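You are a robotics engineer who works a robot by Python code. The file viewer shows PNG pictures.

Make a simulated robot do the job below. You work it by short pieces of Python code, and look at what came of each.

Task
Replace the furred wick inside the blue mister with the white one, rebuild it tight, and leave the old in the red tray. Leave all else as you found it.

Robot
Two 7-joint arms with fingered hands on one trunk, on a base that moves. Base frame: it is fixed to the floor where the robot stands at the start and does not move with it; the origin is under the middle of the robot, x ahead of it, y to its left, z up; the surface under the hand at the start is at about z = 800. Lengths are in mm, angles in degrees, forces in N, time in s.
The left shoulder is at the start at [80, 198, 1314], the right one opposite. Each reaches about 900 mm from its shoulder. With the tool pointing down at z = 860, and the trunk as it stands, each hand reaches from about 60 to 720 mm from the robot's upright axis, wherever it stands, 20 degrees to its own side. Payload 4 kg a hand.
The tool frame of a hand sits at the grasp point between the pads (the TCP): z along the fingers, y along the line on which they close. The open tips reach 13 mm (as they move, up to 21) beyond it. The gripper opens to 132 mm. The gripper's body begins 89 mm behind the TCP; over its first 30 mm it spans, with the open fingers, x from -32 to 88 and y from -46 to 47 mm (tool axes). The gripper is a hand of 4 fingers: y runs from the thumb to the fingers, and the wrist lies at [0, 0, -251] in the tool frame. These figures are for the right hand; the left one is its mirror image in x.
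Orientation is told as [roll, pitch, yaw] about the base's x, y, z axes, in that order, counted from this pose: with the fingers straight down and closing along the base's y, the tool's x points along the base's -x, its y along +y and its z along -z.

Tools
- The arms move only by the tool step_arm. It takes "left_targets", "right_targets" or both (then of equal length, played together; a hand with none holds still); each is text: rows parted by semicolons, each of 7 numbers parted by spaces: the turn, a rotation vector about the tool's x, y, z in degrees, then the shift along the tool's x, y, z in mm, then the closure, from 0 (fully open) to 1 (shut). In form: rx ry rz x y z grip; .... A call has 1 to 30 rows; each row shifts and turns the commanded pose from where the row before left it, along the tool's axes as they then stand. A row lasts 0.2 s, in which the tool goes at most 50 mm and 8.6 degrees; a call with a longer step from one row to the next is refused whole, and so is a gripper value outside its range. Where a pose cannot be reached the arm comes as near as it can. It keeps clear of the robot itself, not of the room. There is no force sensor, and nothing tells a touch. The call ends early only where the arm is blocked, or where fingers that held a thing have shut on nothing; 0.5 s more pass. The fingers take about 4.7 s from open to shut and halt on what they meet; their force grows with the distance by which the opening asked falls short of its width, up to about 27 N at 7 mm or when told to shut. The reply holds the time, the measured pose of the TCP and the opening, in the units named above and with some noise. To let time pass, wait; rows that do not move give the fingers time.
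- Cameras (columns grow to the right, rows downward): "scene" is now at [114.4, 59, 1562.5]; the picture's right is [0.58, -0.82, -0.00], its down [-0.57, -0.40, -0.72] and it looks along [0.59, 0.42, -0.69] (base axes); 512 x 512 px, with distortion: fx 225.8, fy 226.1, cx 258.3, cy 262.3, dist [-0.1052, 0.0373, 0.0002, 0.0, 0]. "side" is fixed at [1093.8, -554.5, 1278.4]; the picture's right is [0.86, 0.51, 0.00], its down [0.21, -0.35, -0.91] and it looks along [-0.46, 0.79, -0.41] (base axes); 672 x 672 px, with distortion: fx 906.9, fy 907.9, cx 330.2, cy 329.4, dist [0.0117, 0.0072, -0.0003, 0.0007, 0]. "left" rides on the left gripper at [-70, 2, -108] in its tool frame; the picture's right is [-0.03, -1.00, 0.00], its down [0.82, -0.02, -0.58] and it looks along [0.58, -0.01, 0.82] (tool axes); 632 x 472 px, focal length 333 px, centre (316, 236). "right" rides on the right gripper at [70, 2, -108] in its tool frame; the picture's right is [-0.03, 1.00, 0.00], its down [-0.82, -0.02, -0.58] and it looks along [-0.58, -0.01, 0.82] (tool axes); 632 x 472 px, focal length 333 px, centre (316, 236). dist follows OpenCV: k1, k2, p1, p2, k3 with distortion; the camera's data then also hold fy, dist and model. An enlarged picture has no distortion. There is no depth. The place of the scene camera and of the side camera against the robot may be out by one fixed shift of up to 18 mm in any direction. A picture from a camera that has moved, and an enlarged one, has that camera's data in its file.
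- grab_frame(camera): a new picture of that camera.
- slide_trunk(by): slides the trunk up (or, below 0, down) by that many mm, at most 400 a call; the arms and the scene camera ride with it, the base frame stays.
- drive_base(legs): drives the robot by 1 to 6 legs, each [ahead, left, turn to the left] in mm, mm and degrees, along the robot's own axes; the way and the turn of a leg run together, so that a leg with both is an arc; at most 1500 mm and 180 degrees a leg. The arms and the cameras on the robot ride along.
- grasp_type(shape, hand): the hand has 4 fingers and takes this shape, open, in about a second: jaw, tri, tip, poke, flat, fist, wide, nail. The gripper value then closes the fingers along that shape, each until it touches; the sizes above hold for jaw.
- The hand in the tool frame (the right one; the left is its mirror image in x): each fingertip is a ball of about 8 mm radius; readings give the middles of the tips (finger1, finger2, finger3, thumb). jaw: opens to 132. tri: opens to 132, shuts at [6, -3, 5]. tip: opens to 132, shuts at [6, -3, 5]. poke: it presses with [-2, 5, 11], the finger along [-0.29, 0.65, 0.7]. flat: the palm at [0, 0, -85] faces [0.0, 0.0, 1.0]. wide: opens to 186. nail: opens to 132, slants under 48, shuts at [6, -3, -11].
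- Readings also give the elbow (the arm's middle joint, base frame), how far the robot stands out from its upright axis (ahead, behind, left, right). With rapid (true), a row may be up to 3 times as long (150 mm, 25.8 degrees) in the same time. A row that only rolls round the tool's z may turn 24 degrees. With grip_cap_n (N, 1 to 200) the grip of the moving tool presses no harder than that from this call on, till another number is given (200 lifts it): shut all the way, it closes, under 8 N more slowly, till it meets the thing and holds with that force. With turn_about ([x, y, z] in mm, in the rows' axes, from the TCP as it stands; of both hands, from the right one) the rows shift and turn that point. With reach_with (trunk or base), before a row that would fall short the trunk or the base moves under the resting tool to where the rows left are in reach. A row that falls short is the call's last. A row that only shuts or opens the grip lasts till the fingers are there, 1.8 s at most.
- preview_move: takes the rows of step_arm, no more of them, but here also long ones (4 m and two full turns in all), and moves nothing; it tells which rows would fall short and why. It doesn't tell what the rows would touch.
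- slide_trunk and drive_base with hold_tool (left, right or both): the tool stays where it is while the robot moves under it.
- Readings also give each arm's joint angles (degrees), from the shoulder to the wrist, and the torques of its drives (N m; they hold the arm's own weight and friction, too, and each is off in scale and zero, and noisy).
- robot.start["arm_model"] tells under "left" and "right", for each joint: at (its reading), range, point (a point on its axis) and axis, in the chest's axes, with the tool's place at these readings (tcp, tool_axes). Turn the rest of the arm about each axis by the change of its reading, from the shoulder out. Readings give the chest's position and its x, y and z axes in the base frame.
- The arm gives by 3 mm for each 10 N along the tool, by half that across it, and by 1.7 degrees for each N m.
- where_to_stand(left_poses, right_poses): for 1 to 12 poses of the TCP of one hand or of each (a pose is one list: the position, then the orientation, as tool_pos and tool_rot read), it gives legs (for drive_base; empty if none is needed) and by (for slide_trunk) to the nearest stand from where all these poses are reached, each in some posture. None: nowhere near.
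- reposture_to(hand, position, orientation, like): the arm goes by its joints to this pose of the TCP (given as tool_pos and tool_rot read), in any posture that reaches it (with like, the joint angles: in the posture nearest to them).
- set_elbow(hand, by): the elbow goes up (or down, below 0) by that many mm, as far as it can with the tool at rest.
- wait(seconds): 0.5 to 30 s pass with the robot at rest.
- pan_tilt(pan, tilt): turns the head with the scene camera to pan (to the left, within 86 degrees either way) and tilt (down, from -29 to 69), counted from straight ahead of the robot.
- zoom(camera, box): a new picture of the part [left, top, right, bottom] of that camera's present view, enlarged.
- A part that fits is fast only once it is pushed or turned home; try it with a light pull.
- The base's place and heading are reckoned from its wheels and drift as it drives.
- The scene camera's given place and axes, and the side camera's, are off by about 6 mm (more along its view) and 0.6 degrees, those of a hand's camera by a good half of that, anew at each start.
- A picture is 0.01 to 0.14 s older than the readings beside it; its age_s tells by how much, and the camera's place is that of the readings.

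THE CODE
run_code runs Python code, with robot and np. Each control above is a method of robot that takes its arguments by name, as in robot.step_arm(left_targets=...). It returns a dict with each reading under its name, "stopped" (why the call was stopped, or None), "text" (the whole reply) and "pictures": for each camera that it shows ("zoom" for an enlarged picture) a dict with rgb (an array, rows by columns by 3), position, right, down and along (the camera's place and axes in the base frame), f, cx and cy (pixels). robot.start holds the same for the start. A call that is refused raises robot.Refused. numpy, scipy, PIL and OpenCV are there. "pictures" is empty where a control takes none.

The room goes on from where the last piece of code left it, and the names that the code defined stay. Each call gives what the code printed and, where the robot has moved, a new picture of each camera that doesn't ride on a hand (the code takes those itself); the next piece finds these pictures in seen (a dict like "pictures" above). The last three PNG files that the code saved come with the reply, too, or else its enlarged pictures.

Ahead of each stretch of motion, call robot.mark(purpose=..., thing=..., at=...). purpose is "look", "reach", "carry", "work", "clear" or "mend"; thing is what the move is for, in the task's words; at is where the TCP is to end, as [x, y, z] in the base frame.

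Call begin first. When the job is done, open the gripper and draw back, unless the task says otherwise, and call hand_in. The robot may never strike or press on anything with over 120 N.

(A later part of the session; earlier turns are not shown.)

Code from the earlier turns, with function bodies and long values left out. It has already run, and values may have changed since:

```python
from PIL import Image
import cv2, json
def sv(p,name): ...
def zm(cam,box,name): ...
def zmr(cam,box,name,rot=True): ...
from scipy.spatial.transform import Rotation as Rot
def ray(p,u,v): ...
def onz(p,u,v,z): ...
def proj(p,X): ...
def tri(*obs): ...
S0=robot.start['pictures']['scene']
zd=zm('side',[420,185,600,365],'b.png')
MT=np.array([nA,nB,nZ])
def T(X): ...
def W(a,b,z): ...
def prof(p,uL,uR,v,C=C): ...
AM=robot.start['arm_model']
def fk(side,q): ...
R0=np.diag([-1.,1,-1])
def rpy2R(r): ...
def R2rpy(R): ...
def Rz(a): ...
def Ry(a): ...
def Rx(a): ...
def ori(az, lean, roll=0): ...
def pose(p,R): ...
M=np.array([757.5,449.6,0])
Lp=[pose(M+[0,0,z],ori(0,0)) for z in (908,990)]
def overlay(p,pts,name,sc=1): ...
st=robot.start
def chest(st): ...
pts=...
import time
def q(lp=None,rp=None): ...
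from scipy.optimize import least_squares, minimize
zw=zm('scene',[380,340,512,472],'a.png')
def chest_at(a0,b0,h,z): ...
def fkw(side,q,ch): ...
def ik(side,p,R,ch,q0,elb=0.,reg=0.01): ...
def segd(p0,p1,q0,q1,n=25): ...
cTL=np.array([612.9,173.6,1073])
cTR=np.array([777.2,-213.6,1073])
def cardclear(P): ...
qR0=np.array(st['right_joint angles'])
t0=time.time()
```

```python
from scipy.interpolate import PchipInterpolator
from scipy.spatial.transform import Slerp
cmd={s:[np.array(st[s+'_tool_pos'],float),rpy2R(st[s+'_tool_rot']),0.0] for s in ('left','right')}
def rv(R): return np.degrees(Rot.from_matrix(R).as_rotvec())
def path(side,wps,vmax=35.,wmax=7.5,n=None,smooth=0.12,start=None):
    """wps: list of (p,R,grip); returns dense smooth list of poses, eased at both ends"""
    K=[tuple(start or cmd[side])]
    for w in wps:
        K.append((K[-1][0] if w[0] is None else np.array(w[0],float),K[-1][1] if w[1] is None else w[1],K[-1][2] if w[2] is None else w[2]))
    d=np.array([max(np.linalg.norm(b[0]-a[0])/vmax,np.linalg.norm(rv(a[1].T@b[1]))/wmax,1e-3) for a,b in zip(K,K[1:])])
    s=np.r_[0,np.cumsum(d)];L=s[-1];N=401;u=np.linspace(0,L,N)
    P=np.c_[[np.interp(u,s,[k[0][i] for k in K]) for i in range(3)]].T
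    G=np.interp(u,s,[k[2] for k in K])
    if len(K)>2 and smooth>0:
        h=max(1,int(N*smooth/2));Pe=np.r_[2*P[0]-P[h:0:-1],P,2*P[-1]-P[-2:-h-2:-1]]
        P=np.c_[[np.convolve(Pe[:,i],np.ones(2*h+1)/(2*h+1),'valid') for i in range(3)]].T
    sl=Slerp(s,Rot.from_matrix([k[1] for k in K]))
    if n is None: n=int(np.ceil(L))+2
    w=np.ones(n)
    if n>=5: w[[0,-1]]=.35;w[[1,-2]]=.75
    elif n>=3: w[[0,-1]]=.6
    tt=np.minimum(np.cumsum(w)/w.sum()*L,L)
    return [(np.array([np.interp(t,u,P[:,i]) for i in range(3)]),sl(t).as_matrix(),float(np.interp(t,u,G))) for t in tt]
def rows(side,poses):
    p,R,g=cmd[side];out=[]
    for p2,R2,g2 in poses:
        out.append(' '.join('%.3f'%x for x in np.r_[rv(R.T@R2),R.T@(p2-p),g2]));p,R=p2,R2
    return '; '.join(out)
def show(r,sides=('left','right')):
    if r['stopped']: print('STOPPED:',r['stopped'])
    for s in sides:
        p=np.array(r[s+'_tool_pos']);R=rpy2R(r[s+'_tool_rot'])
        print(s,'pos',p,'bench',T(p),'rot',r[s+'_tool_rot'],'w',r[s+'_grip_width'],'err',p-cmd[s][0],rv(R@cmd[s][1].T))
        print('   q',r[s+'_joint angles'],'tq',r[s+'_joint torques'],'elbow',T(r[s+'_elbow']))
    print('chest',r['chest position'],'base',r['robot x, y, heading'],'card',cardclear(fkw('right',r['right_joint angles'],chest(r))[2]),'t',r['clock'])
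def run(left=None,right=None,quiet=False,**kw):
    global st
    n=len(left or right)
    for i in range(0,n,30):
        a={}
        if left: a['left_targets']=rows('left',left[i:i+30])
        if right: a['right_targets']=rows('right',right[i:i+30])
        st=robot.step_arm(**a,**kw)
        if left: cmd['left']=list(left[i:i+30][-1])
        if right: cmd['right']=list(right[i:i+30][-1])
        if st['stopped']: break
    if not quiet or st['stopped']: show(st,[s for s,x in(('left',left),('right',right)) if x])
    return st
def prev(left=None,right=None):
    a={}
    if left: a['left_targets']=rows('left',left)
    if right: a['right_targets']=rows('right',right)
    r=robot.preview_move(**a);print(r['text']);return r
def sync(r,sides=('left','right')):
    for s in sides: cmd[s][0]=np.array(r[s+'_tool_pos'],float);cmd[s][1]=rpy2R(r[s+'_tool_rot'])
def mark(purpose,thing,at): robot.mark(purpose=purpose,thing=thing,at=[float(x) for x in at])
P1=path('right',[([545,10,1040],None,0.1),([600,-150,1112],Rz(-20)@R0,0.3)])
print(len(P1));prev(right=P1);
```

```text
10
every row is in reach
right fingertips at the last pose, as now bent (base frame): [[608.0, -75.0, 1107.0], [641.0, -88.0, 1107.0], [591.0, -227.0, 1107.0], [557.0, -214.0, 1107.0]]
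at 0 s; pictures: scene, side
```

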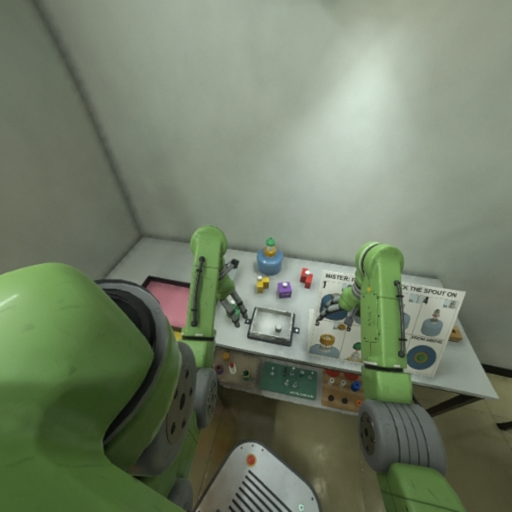

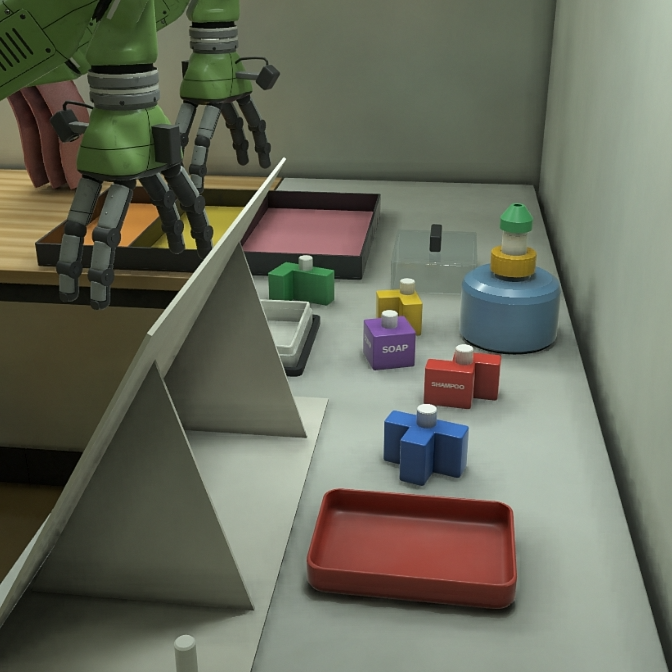

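```python
cal0=dict(st=st,zr=zm('side',[40,200,240,330],'a.png'),zl=zm('side',[170,110,290,230],'a.png'),shelf=zm('scene',[250,340,335,425],'a.png'))
P1=path('right',[([545,5,1040],Rz(-18)@R0,0.12),([600,-150,1112],Rz(-75)@R0,0.4)])
mark('reach','ring of the blue mister',P1[-1][0])
run(right=P1)
print(st['right_fingertips'])
zm('scene',[300,240,470,410],'z1.png')
zm('scene',[340,340,512,512],'z2.png')
pr=robot.grab_frame(camera='right')['pictures']['right']; sv(pr,'r.png')
```

```text
right pos [ 600.  -150.5 1112.2] bench [ 493.5 -373.  1112.2] rot [0.1, -0.2, -74.9] w 70.5 err [ 0.  -0.5  0.2] [-0.2 -0.1  0.1]
   q [-5.1, 29.8, 77.0, 11.8, 104.6, 165.1, 94.5] tq [-1.83, 12.61, 7.55, 7.02, -0.07, 0.17, -0.04] elbow [ 218.9 -286.5 1251.4]
chest [2.7, 1.0, 1313.0] base [0.3, 0.6, 0.0] card [369, 324, 263] t 3.0
[[18.4, 40.2, 4.9], [-17.5, 40.2, 5.1], [-18.0, -40.1, 5.0], [18.0, -45.3, 5.7]]
at 3 s; pictures: scene, side, z1.png, z2.png, r.png
```

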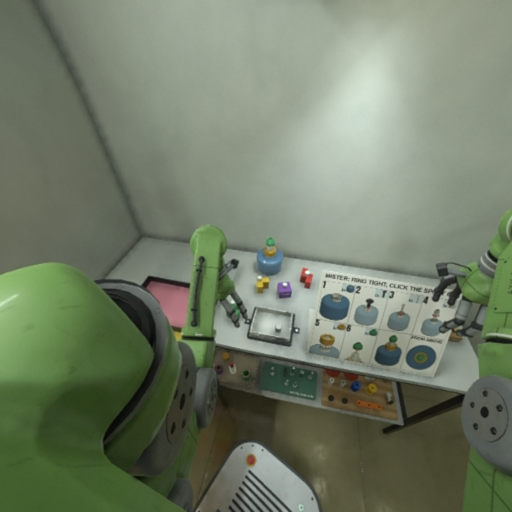

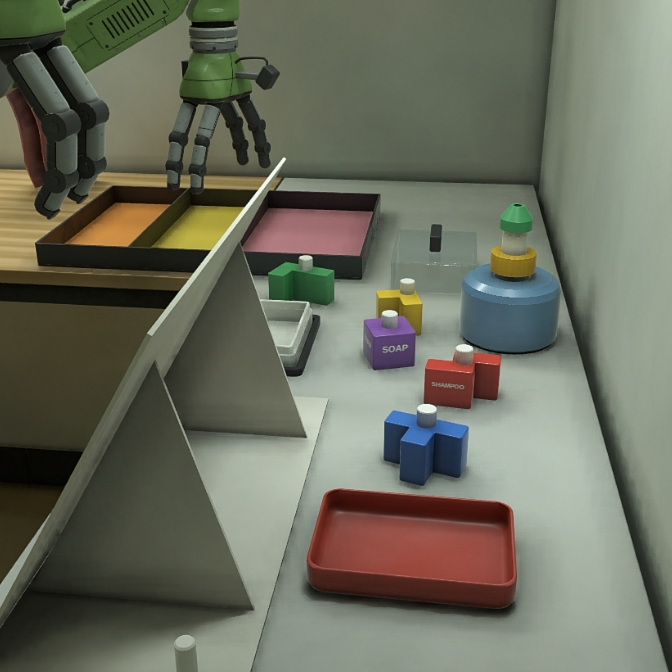

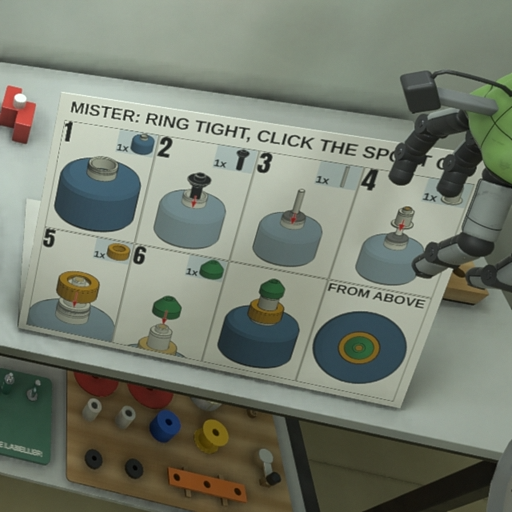

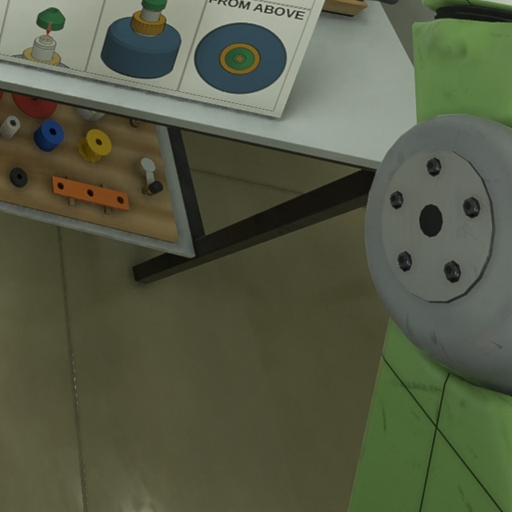

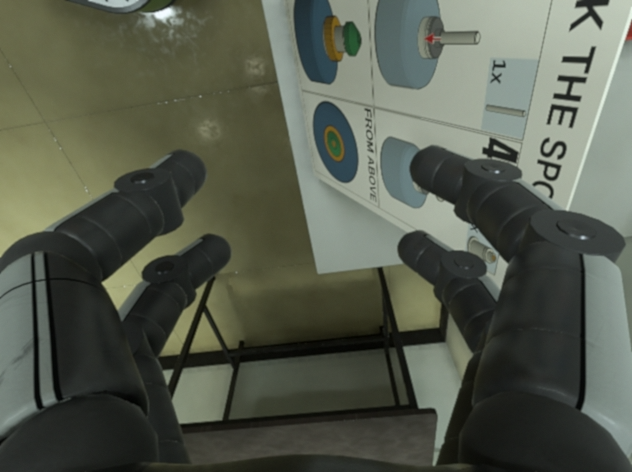

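```python
zq=zm('scene',[370,390,430,450],'z1.png')
zk=zm('side',[0,20,200,220],'z2.png')
zc=zm('side',[160,20,300,160],'z3.png')
zq2=zm('scene',[340,340,512,512],'/tmp/a.png')
print('foot',T(onz(zq2,138,283,0)),T(onz(zq2,133,268,0)))
for z in (150,200,250,300): print(z,T(onz(zq2,194,254,z)),T(onz(zq2,203,236,z)))
print('leg top',[T(onz(zq2,368,170,z)) for z in (600,650,700)])
```

```text
foot [ 468.2 -662.3    0. ] [ 491.4 -657.4   -0. ]
150 [ 502.5 -708.4  150. ] [ 535.6 -732.5  150. ]
200 [ 489.3 -683.   200. ] [ 521.2 -706.3  200. ]
250 [ 476.  -657.6  250. ] [ 506.8 -680.1  250. ]
300 [ 462.8 -632.2  300. ] [ 492.4 -653.8  300. ]
leg top [array([ 534.2, -739.3,  600. ]), array([ 513.1, -700.4,  650. ]), array([ 492. , -661.6,  700. ])]
at 3 s; pictures: z2.png, z3.png, a.png
```

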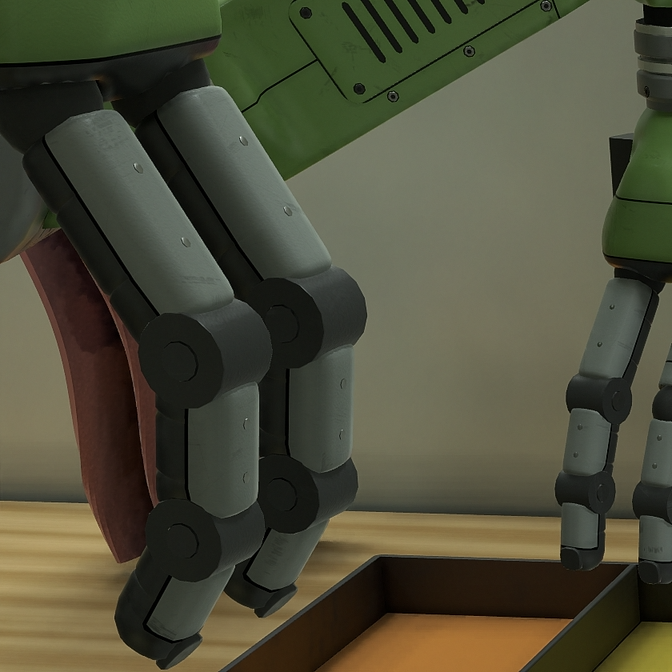

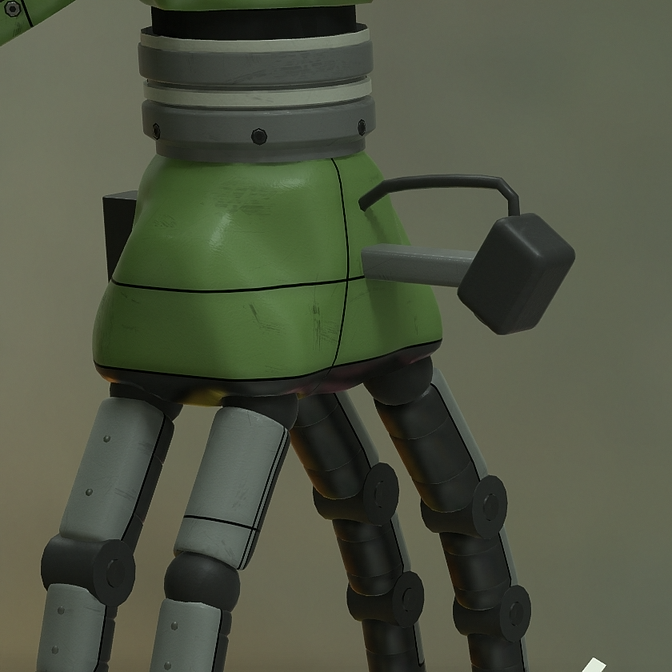

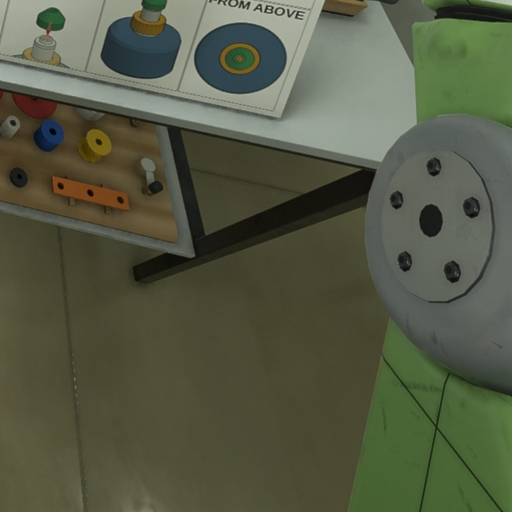

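```python
def tool(r,s): return np.array(r[s+'_tool_pos'],float),rpy2R(r[s+'_tool_rot'])
def intool(p,u,v,tp,ax,val):
    o,d=ray(p,u,v);o=tp[1].T@(o-tp[0]);d=tp[1].T@d
    return o+d*(val-o[ax])/d[ax]
tR=tool(st,'right');tL=tool(st,'left')
print('tip',intool(zk,150,632,tR,0,18),'j3',intool(zk,181,541,tR,0,27),'j2',intool(zk,180,361,tR,0,28),'j2 edge',intool(zk,225,365,tR,0,28),'base',intool(zk,50,115,tR,0,18))
for u,v,y in((575,257,14),(540,268,-12),(503,335,-12),(458,292,-12),(535,214,14),(497,220,-12),(505,180,1)): print(intool(zc,u,v,tL,1,y))
print(intool(zc,103,195,tL,0,32),intool(zc,255,20,tL,1,0))
zg=zm('side',[360,210,490,340],'z1.png')
```

```text
tip [18.  16.5 14.4] j3 [27.  20.7 -2.8] j2 [ 28.  25. -40.] j2 edge [ 28.   35.2 -39.7] base [ 18.    9.4 -88.7]
[ -91.7   14.  -131.5]
[ -98.5  -12.  -132.7]
[ -86.8  -12.  -115.4]
[ -73.4  -12.  -124.9]
[ -79.8   14.  -141.3]
[ -86.   -12.  -143.4]
[ -79.8    1.  -151.1]
[  32.   -20.6 -142.2] [  -4.5    0.  -185.7]
at 3 s; pictures: z1.png
```

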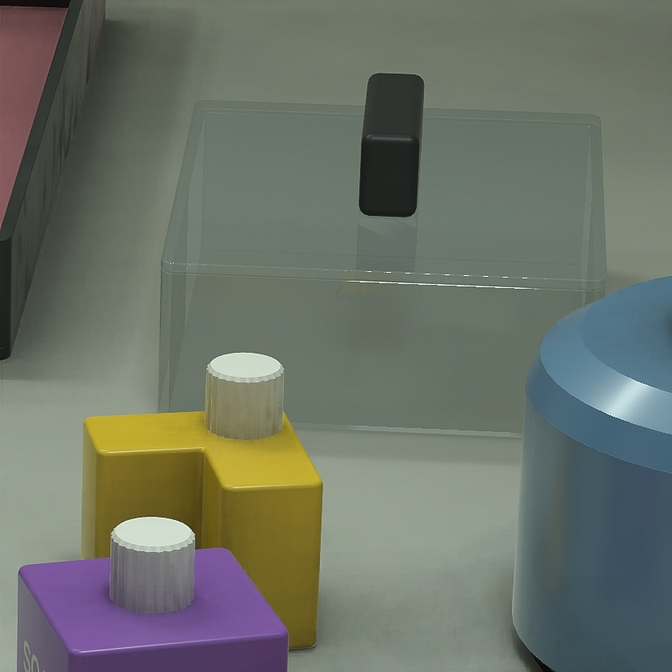

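```python
def tips(r,s):
    p,R=tool(r,s);return np.array([p+R@np.array(f) for f in r[s+'_fingertips']])
overlay(cal0['zr'],tips(cal0['st'],'right'),'o1.png')
overlay(cal0['zl'],tips(cal0['st'],'left'),'o2.png')
overlay(zk,tips(st,'right'),'o3.png')
print(proj(cal0['zr'],tips(cal0['st'],'right')),proj(cal0['zl'],tips(cal0['st'],'left')),proj(zk,tips(st,'right')))
st1=st
```

```text
[[447.8 286. ]
 [539.4 305.3]
 [181.9 467.6]
 [ 85.  443.3]] [[510.3 315.8]
 [388.5 296.4]
 [  9.7 433. ]
 [131.9 459.8]] [[ 248.2  595.1]
 [ 152.8  644.4]
 [-204.4  614.3]
 [-114.7  570.3]]
at 3 s; pictures: o1.png, o2.png, o3.png
```

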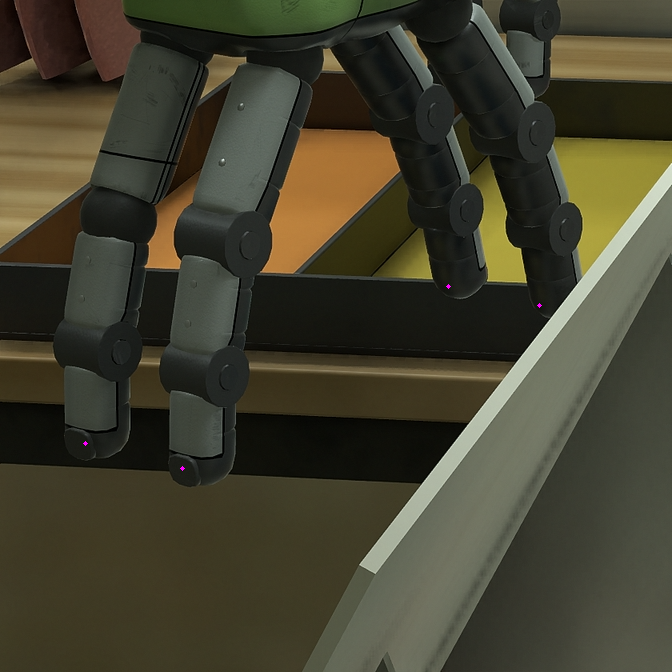

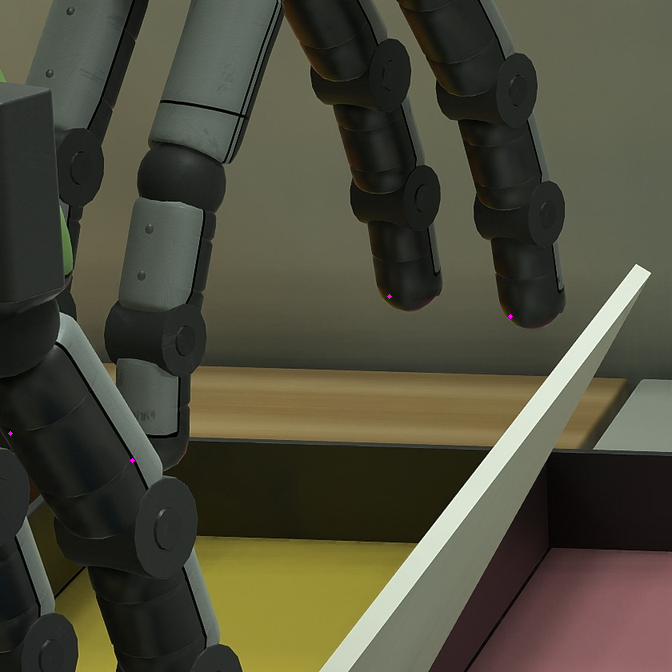

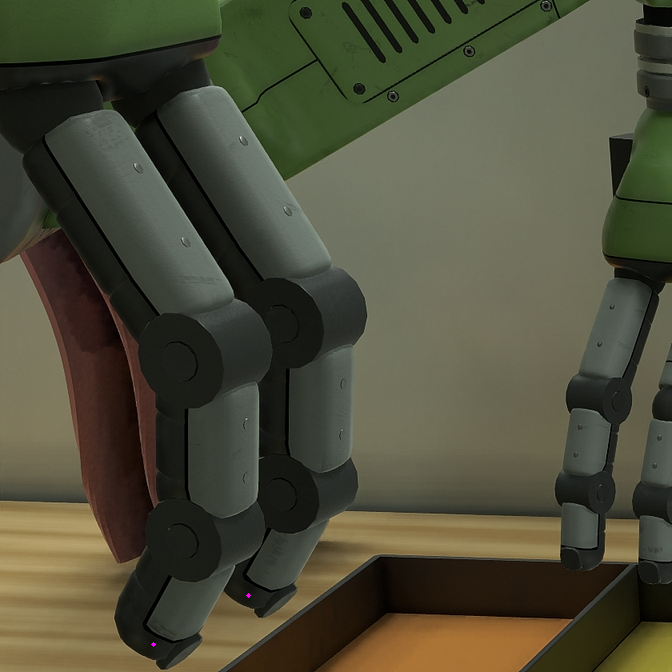

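```python
print('tip',intool(zk,150,628,tR,0,-18),'j3',intool(zk,181,541,tR,0,-27),'j2',intool(zk,180,361,tR,0,-28),'j2 edge',intool(zk,225,365,tR,0,-28),'base',intool(zk,50,115,tR,0,-18))
d=W(168,35,0)-np.array([0.3,0.6,0]);turn=43.
v=Rz(-turn/2)@d/(np.sin(np.radians(turn/2))/np.radians(turn/2))
mark('reach','blue mister',W(168,35,0)+Rz(turn)@cmd['right'][0])
st=robot.drive_base(legs=[[float(v[0]),float(v[1]),turn]]);sync(st);show(st)
print(T(list(st['robot x, y, heading'][:2])+[0]))
```

```text
tip [-18.   40.4   1.7] j3 [-27.   55.4 -18.7] j2 [-28.   60.5 -52.7] j2 edge [-28.   69.6 -52.4] base [-18.   33.7 -93.7]
left pos [157.3 627.  979.4] bench [389.8 515.7 979.4] rot [-0.1, 0.0, 42.6] w 132.1 err [0. 0. 0.] [0. 0. 0.]
   q [32.5, -39.2, 95.4, 61.9, 74.3, -164.0, 131.8] tq [-0.7, 5.47, 12.08, 6.12, 0.03, 0.09, 0.04] elbow [ 211.2  287.3 1121.1]
right pos [ 687.9  394.5 1112.4] bench [ 787.4   94.4 1112.4] rot [0.0, 0.1, -32.1] w 78.5 err [0. 0. 0.] [0. 0. 0.]
   q [-5.1, 29.9, 76.9, 11.7, 104.6, 165.1, 94.5] tq [-1.1, 11.87, 8.32, 6.53, -0.15, 0.21, -0.11] elbow [ 521.2  -28.7 1249. ]
chest [145.5, 101.1, 1311.7] base [141.9, 97.8, 42.8] card [206, 214, 318] t 6.0
[168.8  34.6   0. ]
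at 6 s; pictures: scene, side
```

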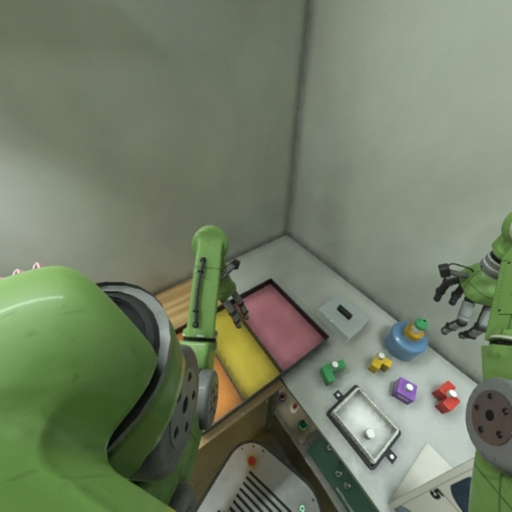

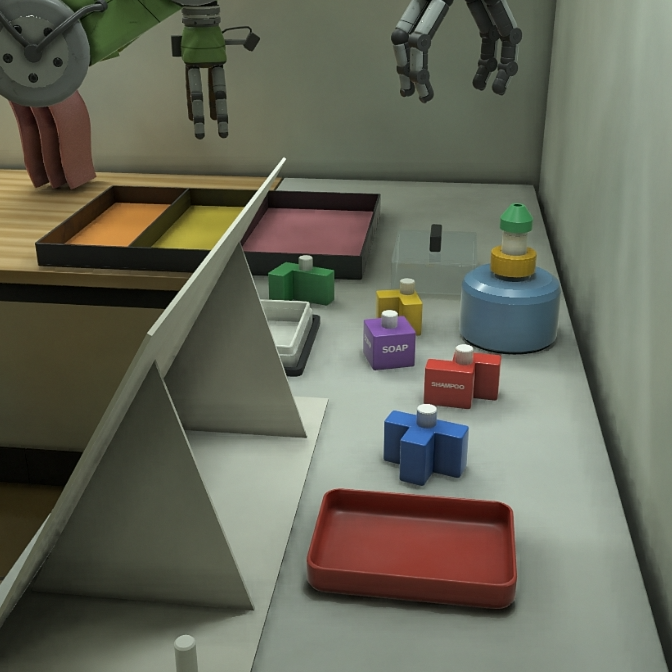

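```python
def gf(cam,name=None):
    global st
    r=robot.grab_frame(camera=cam);p=r['pictures'][cam]
    if name: sv(p,name)
    return p
def zn(cam,box): return robot.zoom(camera=cam,box=[int(x) for x in box])['pictures']['zoom']
def zat(cam,X,half,name=None,pts=None):
    p=gf(cam);u,v=proj(p,X)[0];H,Wd=p['rgb'].shape[:2];hv=half*H/Wd
    u=min(max(u,half),Wd-half);v=min(max(v,hv),H-hv)
    z=zn(cam,[u-half,v-hv,u+half,v+hv])
    if name:
        if pts is None: sv(z,name)
        else: overlay(z,pts,name)
    return z
print(robot.grab_frame(camera='right').keys())
st2=st
zsA=zat('scene',M+[0,0,900],40)
mark('look','blue mister',cmd['right'][0])
st=robot.pan_tilt(pan=-30,tilt=46);show(st)
pr=gf('right','r.png')
zrA=zat('right',M+[0,0,940],90,'z1.png',[M+[0,0,z] for z in (972,914,884,800)])
zdA=zm('side',[380,0,530,150],'z2.png');overlay(zdA,tips(st,'right'),'z2.png');print(proj(zdA,tips(st,'right')))
```

```text
dict_keys(['stopped', 'text', 'taken', 'pictures'])
left pos [156.5 628.6 980.5] bench [389.7 517.5 980.5] rot [0.0, -0.1, 42.6] w 132.1 err [-0.8  1.6  1.1] [ 0.1 -0.   0. ]
   q [32.5, -39.2, 95.4, 62.0, 74.3, -164.0, 131.8] tq [-1.35, 5.95, 11.73, 5.8, -0.07, 0.14, 0.08] elbow [ 210.2  288.9 1119.6]
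right pos [ 686.8  392.7 1112.8] bench [ 785.6   93.1 1112.8] rot [0.0, 0.1, -32.1] w 78.5 err [-1.1 -1.8  0.4] [0. 0. 0.]
   q [-5.1, 29.9, 77.0, 11.7, 104.6, 165.1, 94.5] tq [-1.3, 12.3, 8.83, 6.69, -0.11, 0.07, -0.04] elbow [ 521.2  -28.7 1249. ]
chest [144.2, 100.5, 1314.4] base [141.9, 97.8, 42.8] card [210, 217, 320] t 7.7
[[425.  395.3]
 [507.4 414.2]
 [190.2 446.1]
 [104.6 420.2]]
at 8 s; pictures: scene, side, r.png, z1.png, z2.png
```

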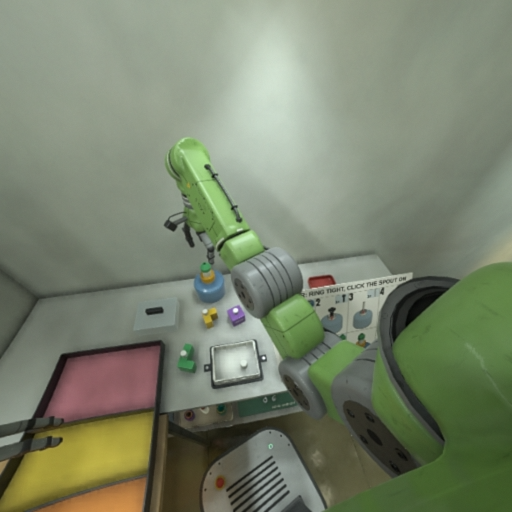

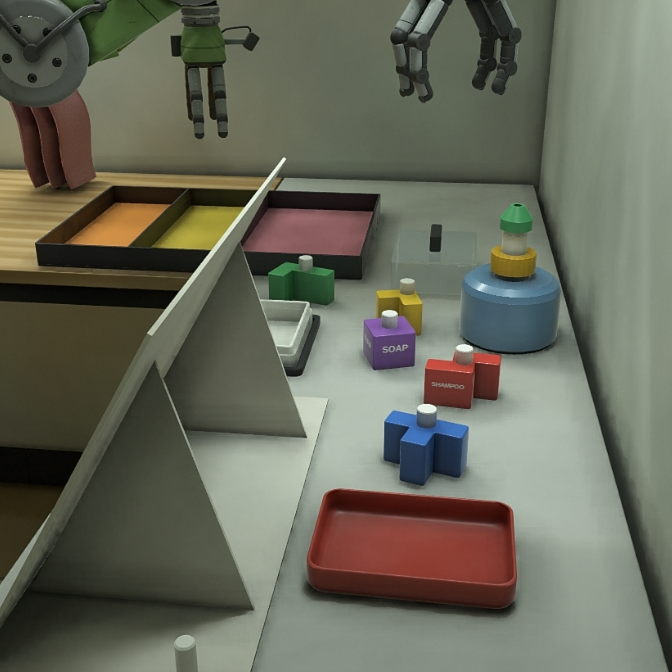

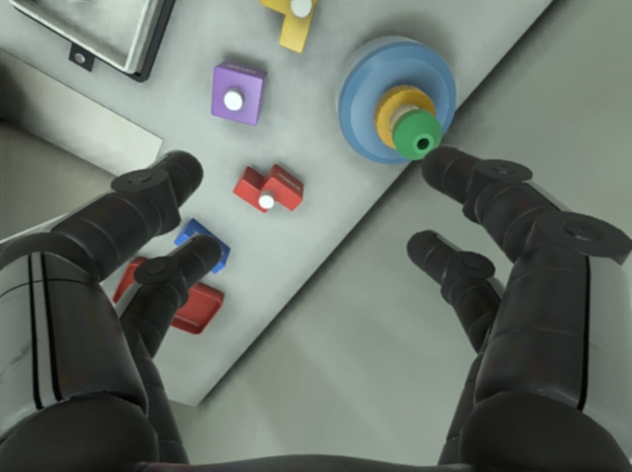

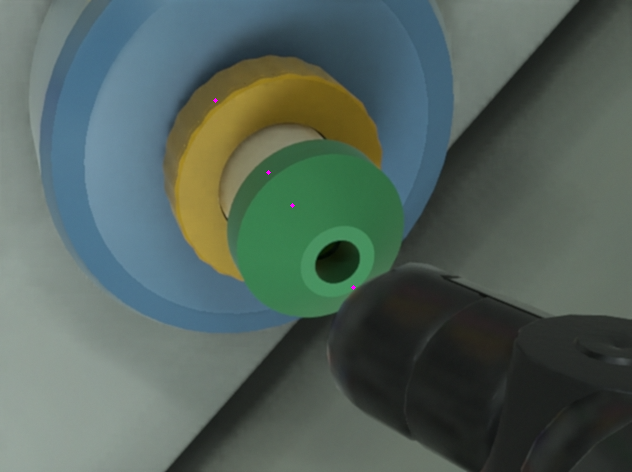

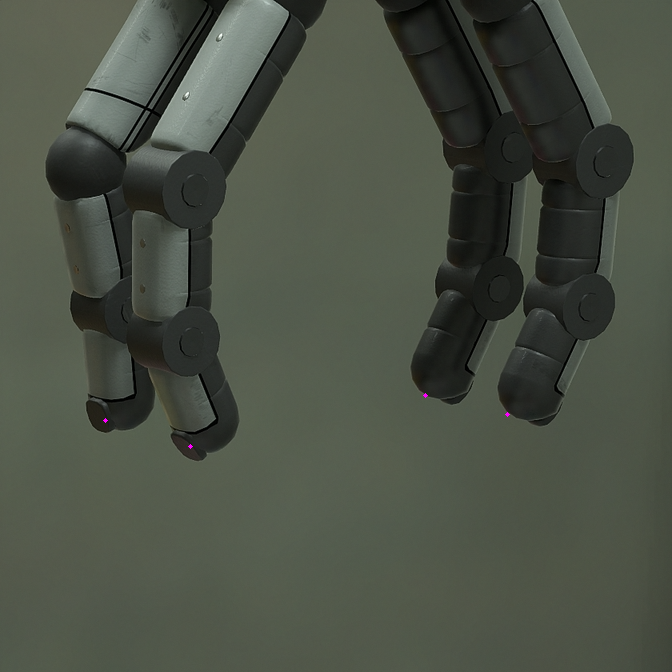

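```python
zsB=zat('scene',W(770,120,850),50,'z1.png')
zrB=zm('right',[190,0,470,210],'z2.png')
zdB=zm('side',[350,190,570,410],'z3.png')
```

```text
at 8 s; pictures: z1.png, z2.png, z3.png
```

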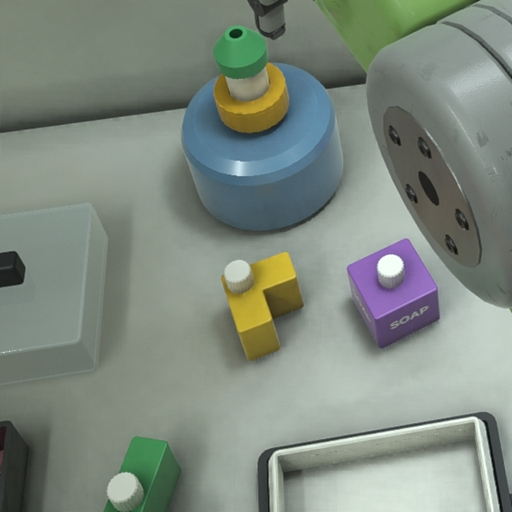

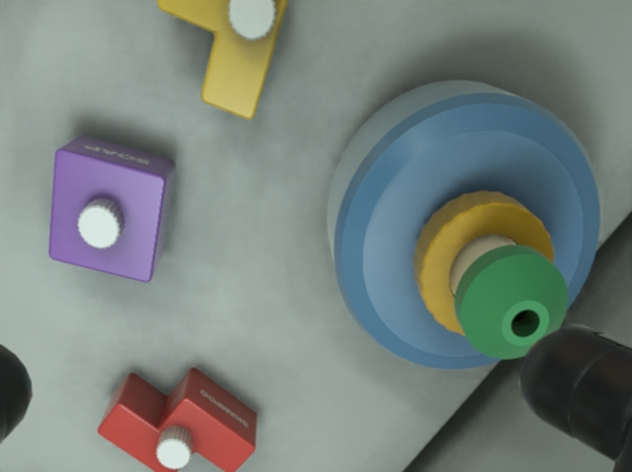

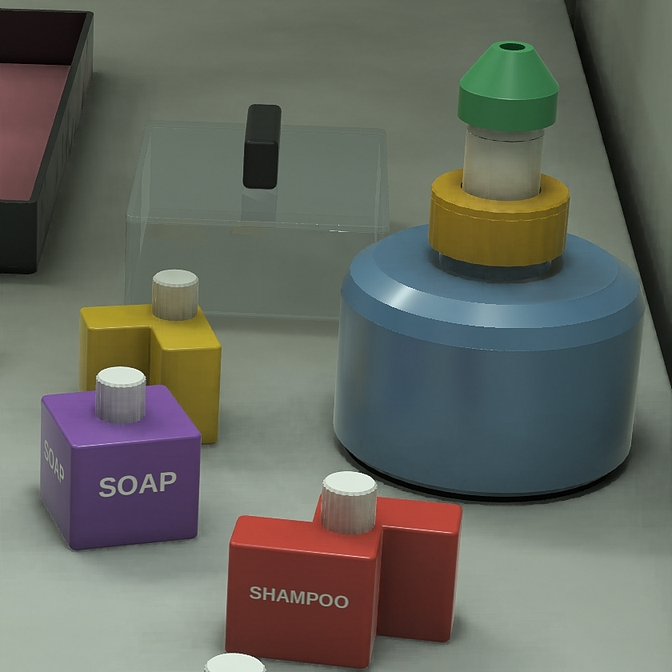

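```python
CAMS=['side','scene','right','left'];CX={c:np.zeros(6) for c in CAMS}
SIG={'side':[12,12,14,.7,.7,.7],'scene':[10,10,12,.6,.6,.6],'right':[3,3,4,.35,.35,.35],'left':[3,3,4,.35,.35,.35]}
def fix(p,c,x=None):
    x=CX[c] if x is None else x
    A=np.array([p['right'],p['down'],p['along']]).T
    B=A@Rot.from_rotvec(np.radians(x[3:])).as_matrix()
    q=dict(p);q.update(position=np.array(p['position'])+A@x[:3],right=B[:,0],down=B[:,1],along=B[:,2]);return q
OBS=[];KNOWN=[];ZFIX={}
def ob(c,p,**kw):
    for n,(u,v) in kw.items(): OBS.append((c,p,n,u,v))
ob('scene',zsB,spout=(235,33),yk=(237,271),sk=(391,266),y1=(289,252),y2=(297,279),s1=(409,238),s2=(439,289),s3=(376,319),s4=(347,266),lid1=(91,204),lid2=(83,342))
ob('right',zrB,spout=(525.5,323),yk=(251.5,15),sk=(99,226),rk=(174,453),y1=(251,118),y2=(202,98),s1=(150,280),s2=(50,257),s3=(57,150),s4=(165,178))
ob('right',zrA,spout=(337.5,262))
ob('side',zdB,spout=(512.5,46),yk=(175.5,278),sk=(121,377),rk=(349,483),y1=(220,347),y2=(161,349),s1=(201,433),s2=(70,443),s3=(41,394),s4=(163,385),lid1=(388,225),lid2=(128,216))
for X,uv in zip(tips(st,'right'),[(440,370),(529,390),(207,422),(123,401)]): KNOWN.append(('side',zdA,X,*uv))
KNOWN.append(('right',zrA,tips(st,'right')[0],412,343))
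def perp(p,u,v,X):
    o,d=ray(p,u,v);e=X-o;return e-d*(e@d)
def solve(verbose=True):
    global LM
    names=sorted({o[2] for o in OBS})
    X0=[tri(*[(fix(p,c),u,v) for c,p,n,u,v in OBS if n==nm])[0] for nm in names]
    pre=[]
    for c,p,n,u,v in OBS+KNOWN:
        A=np.array([p['right'],p['down'],p['along']]).T;o,d=ray(p,u,v)
        pre.append((CAMS.index(c),A,o,np.linalg.solve(A,d),names.index(n) if isinstance(n,str) else n))
    def f(x):
        cx=x[:24].reshape(4,6);L=x[24:].reshape(-1,3);Rs=Rot.from_rotvec(np.radians(cx[:,3:])).as_matrix();r=[]
        for ci,A,o,dl,n in pre:
            d=A@Rs[ci]@dl;d=d/np.linalg.norm(d);e=(L[n] if isinstance(n,int) else n)-o-A@cx[ci,:3];r.append((e-d*(e@d))/0.8)
        r+= [cx[i]/SIG[c] for i,c in enumerate(CAMS)]
        r+= [[(L[names.index(n)][2]-z)/1.0] for n,z in ZFIX.items()]
        return np.concatenate(r)
    s=least_squares(f,np.r_[np.concatenate([CX[c] for c in CAMS]),np.ravel(X0)])
    for i,c in enumerate(CAMS): CX[c]=s.x[6*i:6*i+6]
    LM=dict(zip(names,s.x[24:].reshape(-1,3)))
    if verbose:
        print({c:np.round(CX[c],2).tolist() for c in CAMS},'rms',np.sqrt(np.mean(s.fun**2)).round(2),'max',np.abs(s.fun).max().round(1))
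        for n in names: print(n,LM[n],T(LM[n]))
solve()
f=fix(zsB,'scene');zt=LM['y1'][2]
print('yellow',[T(onz(f,u,v,zt)) for u,v in [(221,275),(240,331),(273,319),(263,290)]])
print('green',[T(onz(f,u,v,zt)) for u,v in [(133,437),(166,440)]],T(onz(f,124,487,zt+17)),'handle',T(onz(f,17,260,866)))
print('table',[T(onz(fix(zdB,'side'),72,549,z)) for z in (797,800,803)])
C=np.r_[LM['spout'][:2],0]
for n,a in dict(top=(341,390,75),sp_sh=(301,422,128),sp_bot=(299,419,159),ring_top=(265,437,250),ring_bot=(262,432,314),tank_sh=(156,526,385),tank_bot=(147,512,545),foot=(155,503,562)).items():
    print(n,prof(fix(zd,'side'),*a,C=C))
```

```text
{'side': [-3.25, 0.05, 3.8, -0.17, -0.17, 0.55], 'scene': [1.16, 7.69, 4.94, -0.33, -0.18, 0.37], 'right': [-0.39, -0.37, -1.74, -0.12, 0.05, -0.08], 'left': [-0.0, 0.0, 0.0, 0.0, 0.0, -0.0]} rms 0.34 max 0.9
lid1 [664.5 554.2 847.3] [828.2 250.5 847.3]
lid2 [558.4 506.2 848.1] [711.8 247.8 848.1]
rk [765.7 267.5 861.8] [809.3 -52.9 861.8]
s1 [687.9 311.5 846. ] [754.9  18.  846. ]
s2 [651.  278.3 847. ] [708.    1.8 847. ]
s3 [618.7 314.6 846.6] [692.4  47.8 846.6]
s4 [655.  347.7 845.7] [738.8  64.1 845.7]
sk [653.3 313.2 861.4] [723.7  33.  861.4]
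spout [751.2 449.7 969.6] [867.2 120.4 969.6]
y1 [657.4 394.1 845.1] [759.1 105.9 845.1]
y2 [638.1 380.7 844.9] [736.1 101.1 844.9]
yk [626.  417.5 861.4] [739.3 139.7 861.4]
yellow [array([749.1, 154.5, 845.1]), array([701.7, 142. , 845.1]), array([706.8, 119.1, 845.1]), array([731.2, 125.2, 845.1])]
green [array([638.3, 211.7, 845.1]), array([632.3, 190.6, 845.1])] [598.9 211.3 862.1] handle [774.5 292.8 866. ]
table [array([707.8,  13.9, 797. ]), array([708.3,   8. , 800. ]), array([708.8,   2. , 803. ])]
top (array([751.2, 449.7, 969.5]), np.float64(15.1))
sp_sh (array([751.2, 449.7, 952.1]), np.float64(37.6))
sp_bot (array([751.2, 449.7, 941.8]), np.float64(37.5))
ring_top (array([750.9, 449.6, 911.2]), np.float64(54.4))
ring_bot (array([751.2, 449.7, 889.2]), np.float64(54.2))
tank_sh (array([751. , 449.6, 864.4]), np.float64(119.0))
tank_bot (array([751.3, 449.7, 806.8]), np.float64(119.9))
foot (array([751.5, 449.8, 800.5]), np.float64(114.6))
at 8 s; pictures: none, as the robot has not moved
```

```python
M=np.array([751.2,449.7,0])
def seg(a,b,r,n=5): return [list(np.array(a)+t*(np.array(b)-np.array(a)))+[r] for t in np.linspace(0,1,n)]
def handsph(side,ty):
    sx=1 if side=='right' else -1;S=[]
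    j3=np.interp(ty,[8,40,74],[30,55,70]);j2=np.interp(ty,[8,40,74],[48,60,62])
    for x in (18,-18):
        for s in (1,-1):
            S+=seg([x,s*ty,5],[x,s*j3,-17],9,3)+seg([x,s*j3,-17],[x,s*j2,-50],11,4)+seg([x,s*j2,-50],[x,s*33,-91],12,5)
    for x in (-19,0,19):
        for y in (-33,-11,11,33):
            for z in (-98,-120): S.append([x,y,z,15])
    S+=seg([0,0,-135],[0,0,-190],36,3)+seg([0,0,-210],[0,0,-251],52,2)
    S+=[[sx*80,2,-123,19],[sx*50,2,-122,8],[-sx*38,0,-125,14]]
    return np.array(S,float)
def boxd(P,c,h,ang):
    q=np.abs((P-np.array(c))@Rz(ang))-np.array(h);return np.linalg.norm(np.maximum(q,0),axis=1)+np.minimum(q.max(1),0)
OBST={'lid':([770,325,823],[59,77,24.5],1),'handle':([774,325,860],[8,36,14],1),
 'yel1':([742.5,129,822],[12,25,23.5],12),'yel2':([728,136,822],[25,12,23.5],13),'yelk':([739,140,853],[9,9,9],0),
 'soap':([723.5,33,823],[25,25,24],19),'soapk':([723.5,33,853],[9,9,9],0),'green':([600,211,823],[40,40,24],0),'greenk':([599,211,853],[9,9,9],0),
 'red':([809,-53,823],[42,30,24],0),'redk':([809,-53,853],[9,9,9],0),'trays':([440,510,818],[235,245,20],0),'wall':([1072,0,1000],[100,2000,1000],0),'table':([715,0,700],[260,700,100],0),
 'box':([555,60,818],[70,90,22],0)}
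def cardd(P):
    R=Ry(26.5);q=np.abs((P-np.array([559,-292,934]))@R)-np.array([3,212,151]);return np.linalg.norm(np.maximum(q,0),axis=1)
def clear(side,p,R,ty,P=None):
    S=handsph(side,ty);X=(p+S[:,:3]@R.T);rad=S[:,3]
    if P is not None:
        A=np.array(seg(P[4],P[5],42,10)+seg(P[3],P[4],50,4)+[list(P[3])+[68]]+seg(P[2],P[3],60,4));X=np.r_[X,A[:,:3]];rad=np.r_[rad,A[:,3]]
    X=X@MT.T;d={n:(boxd(X,*o)-rad).min() for n,o in OBST.items()};d['card']=(cardd(X)-rad).min()
    return [(n,round(float(v))) for n,v in sorted(d.items(),key=lambda t:t[1])[:3]]
def tankpose(az,lean,z):
    R=ori(az,lean,0);h=R[:,2].copy();h[2]=0
    return M+[0,0,z]-5*h,R
c,Rc=chest(st);chD=(c+[0,0,-70],Rc)
for az in (-28,-34,-40,-46):
    for lean in (68,72):
        p,R=tankpose(az,lean,845);qq,e=ik('left',p,R,chD,[-19,25,22,42,78,-56,33])
        print(az,lean,clear('left',p,R,74,fkw('left',qq,chD)[2]),qq,round(e,1))
```

```text
-28 68 [('yelk', -5), ('yel2', 5), ('yel1', 5)] [-21.4  12.2  29.4  47.7  58.3 -38.6  46.3] 0.0
-28 72 [('yelk', -13), ('yel2', -1), ('yel1', -1)] [-21.1  12.7  25.8  49.   66.4 -35.1  36.8] 0.0
-34 68 [('yelk', 1), ('yel2', 8), ('yel1', 8)] [-18.9  16.6  25.5  46.4  68.1 -46.   38.4] 0.0
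-34 72 [('yelk', -1), ('yel2', 2), ('yel1', 2)] [-18.5  17.2  22.   47.4  75.7 -43.4  30.1] 0.0
-40 68 [('yelk', 8), ('yel1', 12), ('yel2', 12)] [-16.6  21.8  21.8  43.3  76.1 -53.3  32.2] 0.0
-40 72 [('yel1', 7), ('yel2', 7), ('yelk', 8)] [-16.2  22.5  18.5  43.7  83.1 -51.6  24.8] 0.0
-46 68 [('yel1', 13), ('yel2', 15), ('lid', 15)] [-14.8  28.3  17.5  38.5  82.7 -60.5  26.8] 0.0
-46 72 [('handle', 7), ('lid', 8), ('yel1', 13)] [-14.2  29.3  14.3  38.2  89.3 -59.4  20.1] 0.0
at 8 s; pictures: none, as the robot has not moved
```

```python
RT=ori(-43,71,0);hT=RT[:,2].copy();hT[2]=0;hT/=np.linalg.norm(hT)
pT=M+[0,0,846]-8.5*hT
def sim(side,poses,ch=None,ty=None,q0=None,elb=0.,step=2):
    qq=np.array(st[side+'_joint angles'] if q0 is None else q0);ch=ch or chest(st)
    for i,(p,R,g) in enumerate(poses):
        qq,e=ik(side,p,R,ch,qq,elb=elb)
        if i%step==0 or i==len(poses)-1: print(i,T(p),qq,round(e,1),clear(side,p,R,ty or 74-66*g,fkw(side,qq,ch)[2]))
    return qq
mark('reach','blue mister',cmd['right'][0]+[0,0,-70])
st=robot.slide_trunk(by=-70);sync(st);show(st)
PL=path('left',[(W(570,400,935),ori(-10,35,0),0),(pT-95*hT+[0,0,66],RT,0)])
RR=Rz(-82)@R0
PR=path('right',[(M+[0,0,1005],RR,0.4)],n=len(PL))
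sim('left',PL);sim('right',PR,step=6);prev(PL,PR);
```

```text
left pos [158.2 627.1 910.3] bench [390.7 515.4 910.3] rot [0.0, -0.1, 42.6] w 132.1 err [0. 0. 0.] [0. 0. 0.]
   q [32.4, -38.4, 93.4, 63.6, 75.4, -165.1, 132.9] tq [-1.31, 6.43, 11.61, 6.03, -0.14, 0.22, 0.03] elbow [ 211.2  289.9 1048. ]
right pos [ 687.2  392.4 1043.6] bench [ 785.9   92.7 1043.6] rot [0.1, 0.0, -32.1] w 78.5 err [0. 0. 0.] [0. 0. 0.]
   q [-5.1, 29.3, 76.5, 12.8, 104.6, 165.1, 94.5] tq [-1.11, 12.38, 8.52, 6.52, -0.1, -0.03, -0.02] elbow [ 523.5  -29.  1182.1]
chest [145.1, 99.3, 1247.6] base [141.9, 97.8, 42.8] card [149, 156, 275] t 9.1
0 [400.7 509.  911.7] [  31.5  -37.7   91.5   65.6   75.3 -163.3  131.4] 0.0 [('trays', 58), ('table', 100), ('green', 226)]
2 [450.7 476.8 918.6] [  26.9  -36.8   83.1   77.7   75.8 -155.2  124.5] 0.0 [('trays', 60), ('table', 103), ('green', 180)]
4 [507.8 440.  926.4] [  21.7  -32.9   72.3   88.3   73.5 -142.7  113.9] 0.0 [('trays', 65), ('table', 103), ('green', 138)]
6 [564.4 402.4 933.3] [  16.6  -28.3   62.1   94.6   69.8 -127.7  100.9] 0.0 [('trays', 72), ('green', 101), ('table', 110)]
8 [615.3 357.3 930.3] [  11.4  -23.6   55.2   93.6   69.1 -115.2   92.3] 0.0 [('trays', 64), ('green', 70), ('greenk', 79)]
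10 [664.9 310.4 925.1] [   6.2  -17.9   48.5   89.8   69.6 -102.6   82.3] 0.0 [('greenk', 50), ('lid', 52), ('green', 55)]
12 [714.6 263.6 920. ] [  1.2 -10.3  41.5  83.3  72.1 -90.6  70.3] 0.0 [('handle', 21), ('lid', 42), ('trays', 51)]
14 [764.2 216.8 914.8] [ -3.4  -0.2  33.5  73.9  77.9 -80.2  55.6] 0.0 [('handle', 20), ('yelk', 31), ('lid', 38)]
16 [791.5 191.  912. ] [ -5.8   6.7  28.3  67.3  82.8 -75.6  45.9] 0.0 [('yelk', 22), ('handle', 31), ('lid', 38)]
0 [ 787.8   93.3 1042.7] [ -5.2  30.5  74.7  12.9 105.7 164.   96.7] 0.0 [('card', 88), ('wall', 112), ('soapk', 169)]
6 [ 818.5  103.8 1028.1] [ -4.9  39.1  55.8  23.3 105.7 164.  115.3] 0.0 [('card', 66), ('wall', 78), ('yelk', 155)]
12 [ 850.6  114.8 1012.9] [ -4.5  51.5  30.8  35.1 108.4 161.  137.4] 0.0 [('wall', 48), ('card', 53), ('yelk', 147)]
16 [ 867.2  120.4 1005. ] [ -4.4  59.7  16.5  39.3 113.8 155.1 152.8] 0.0 [('wall', 30), ('card', 54), ('yelk', 146)]
every row is in reach
left fingertips at the last pose, as now bent (base frame): [[688.0, 550.0, 927.0], [676.0, 554.0, 893.0], [626.0, 415.0, 893.0], [637.0, 411.0, 927.0]]
right fingertips at the last pose, as now bent (base frame): [[794.0, 473.0, 1000.0], [799.0, 438.0, 1000.0], [706.0, 425.0, 1000.0], [700.0, 460.0, 1000.0]]
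at 9 s; pictures: scene, side
```

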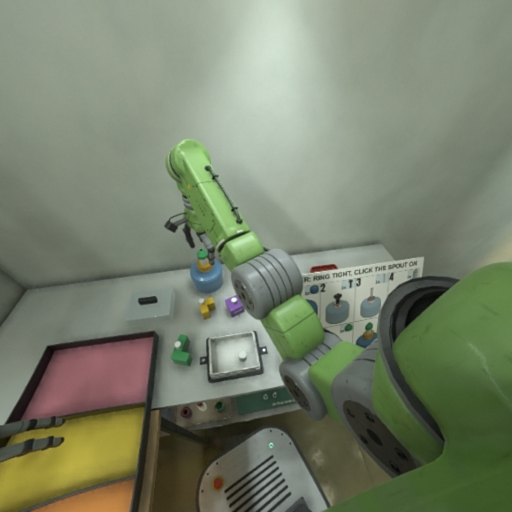

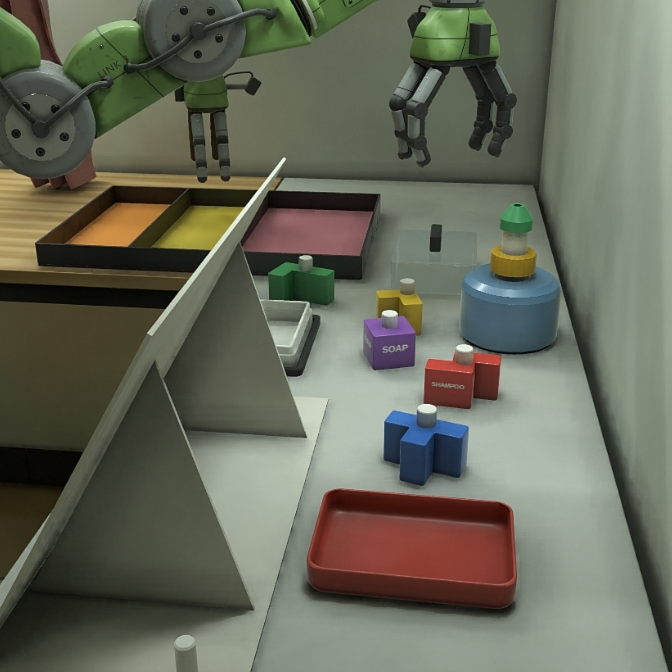

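```python
PL=path('left',[(W(560,405,945),ori(-10,33,0),0),(W(715,263,940),ori(-32,58,0),0),(pT-95*hT+[0,0,66],RT,0)],vmax=40)
PR=path('right',[(M+[0,0,1005],RR,0.4)],n=len(PL))
mark('reach','tank of the blue mister',pT)
run(PL,PR)
pl=gf('left','l.png');pr=gf('right');overlay(fix(pr,'right'),[M+[0,0,z] for z in (969.6,911,800)],'r.png')
zrC=zat('right',LM['spout'],90);overlay(fix(zrC,'right'),[LM['spout']],'z1.png');print(proj(fix(zrC,'right'),LM['spout']))
```

```text
left pos [652.8 484.4 910.8] bench [790.2 190.8 910.8] rot [0.2, -71.1, -20.3] w 132.1 err [-1.1 -0.7 -1.2] [ 0.  -0.1 -0.1]
   q [-6.0, 2.9, 35.6, 62.6, 83.0, -74.6, 44.2] tq [-1.26, 12.94, 11.41, 6.51, 0.79, 0.75, 0.06] elbow [316.7 278.2 970.4]
right pos [ 750.5  448.9 1005.9] bench [ 866.2  120.  1005.9] rot [0.2, 0.0, -81.9] w 78.5 err [-0.7 -0.8  0.9] [ 0.  -0.2  0.1]
   q [-4.4, 54.4, 31.5, 26.8, 120.0, 147.6, 159.0] tq [-1.33, 15.29, 8.99, 6.66, -0.1, -0.01, -0.01] elbow [ 590.6   -0.2 1172.5]
chest [145.4, 100.5, 1246.6] base [141.9, 97.8, 42.8] card [133, 169, 325] t 13.5
[[318.3 240.5]]
at 14 s; pictures: scene, side, l.png, r.png, z1.png
```

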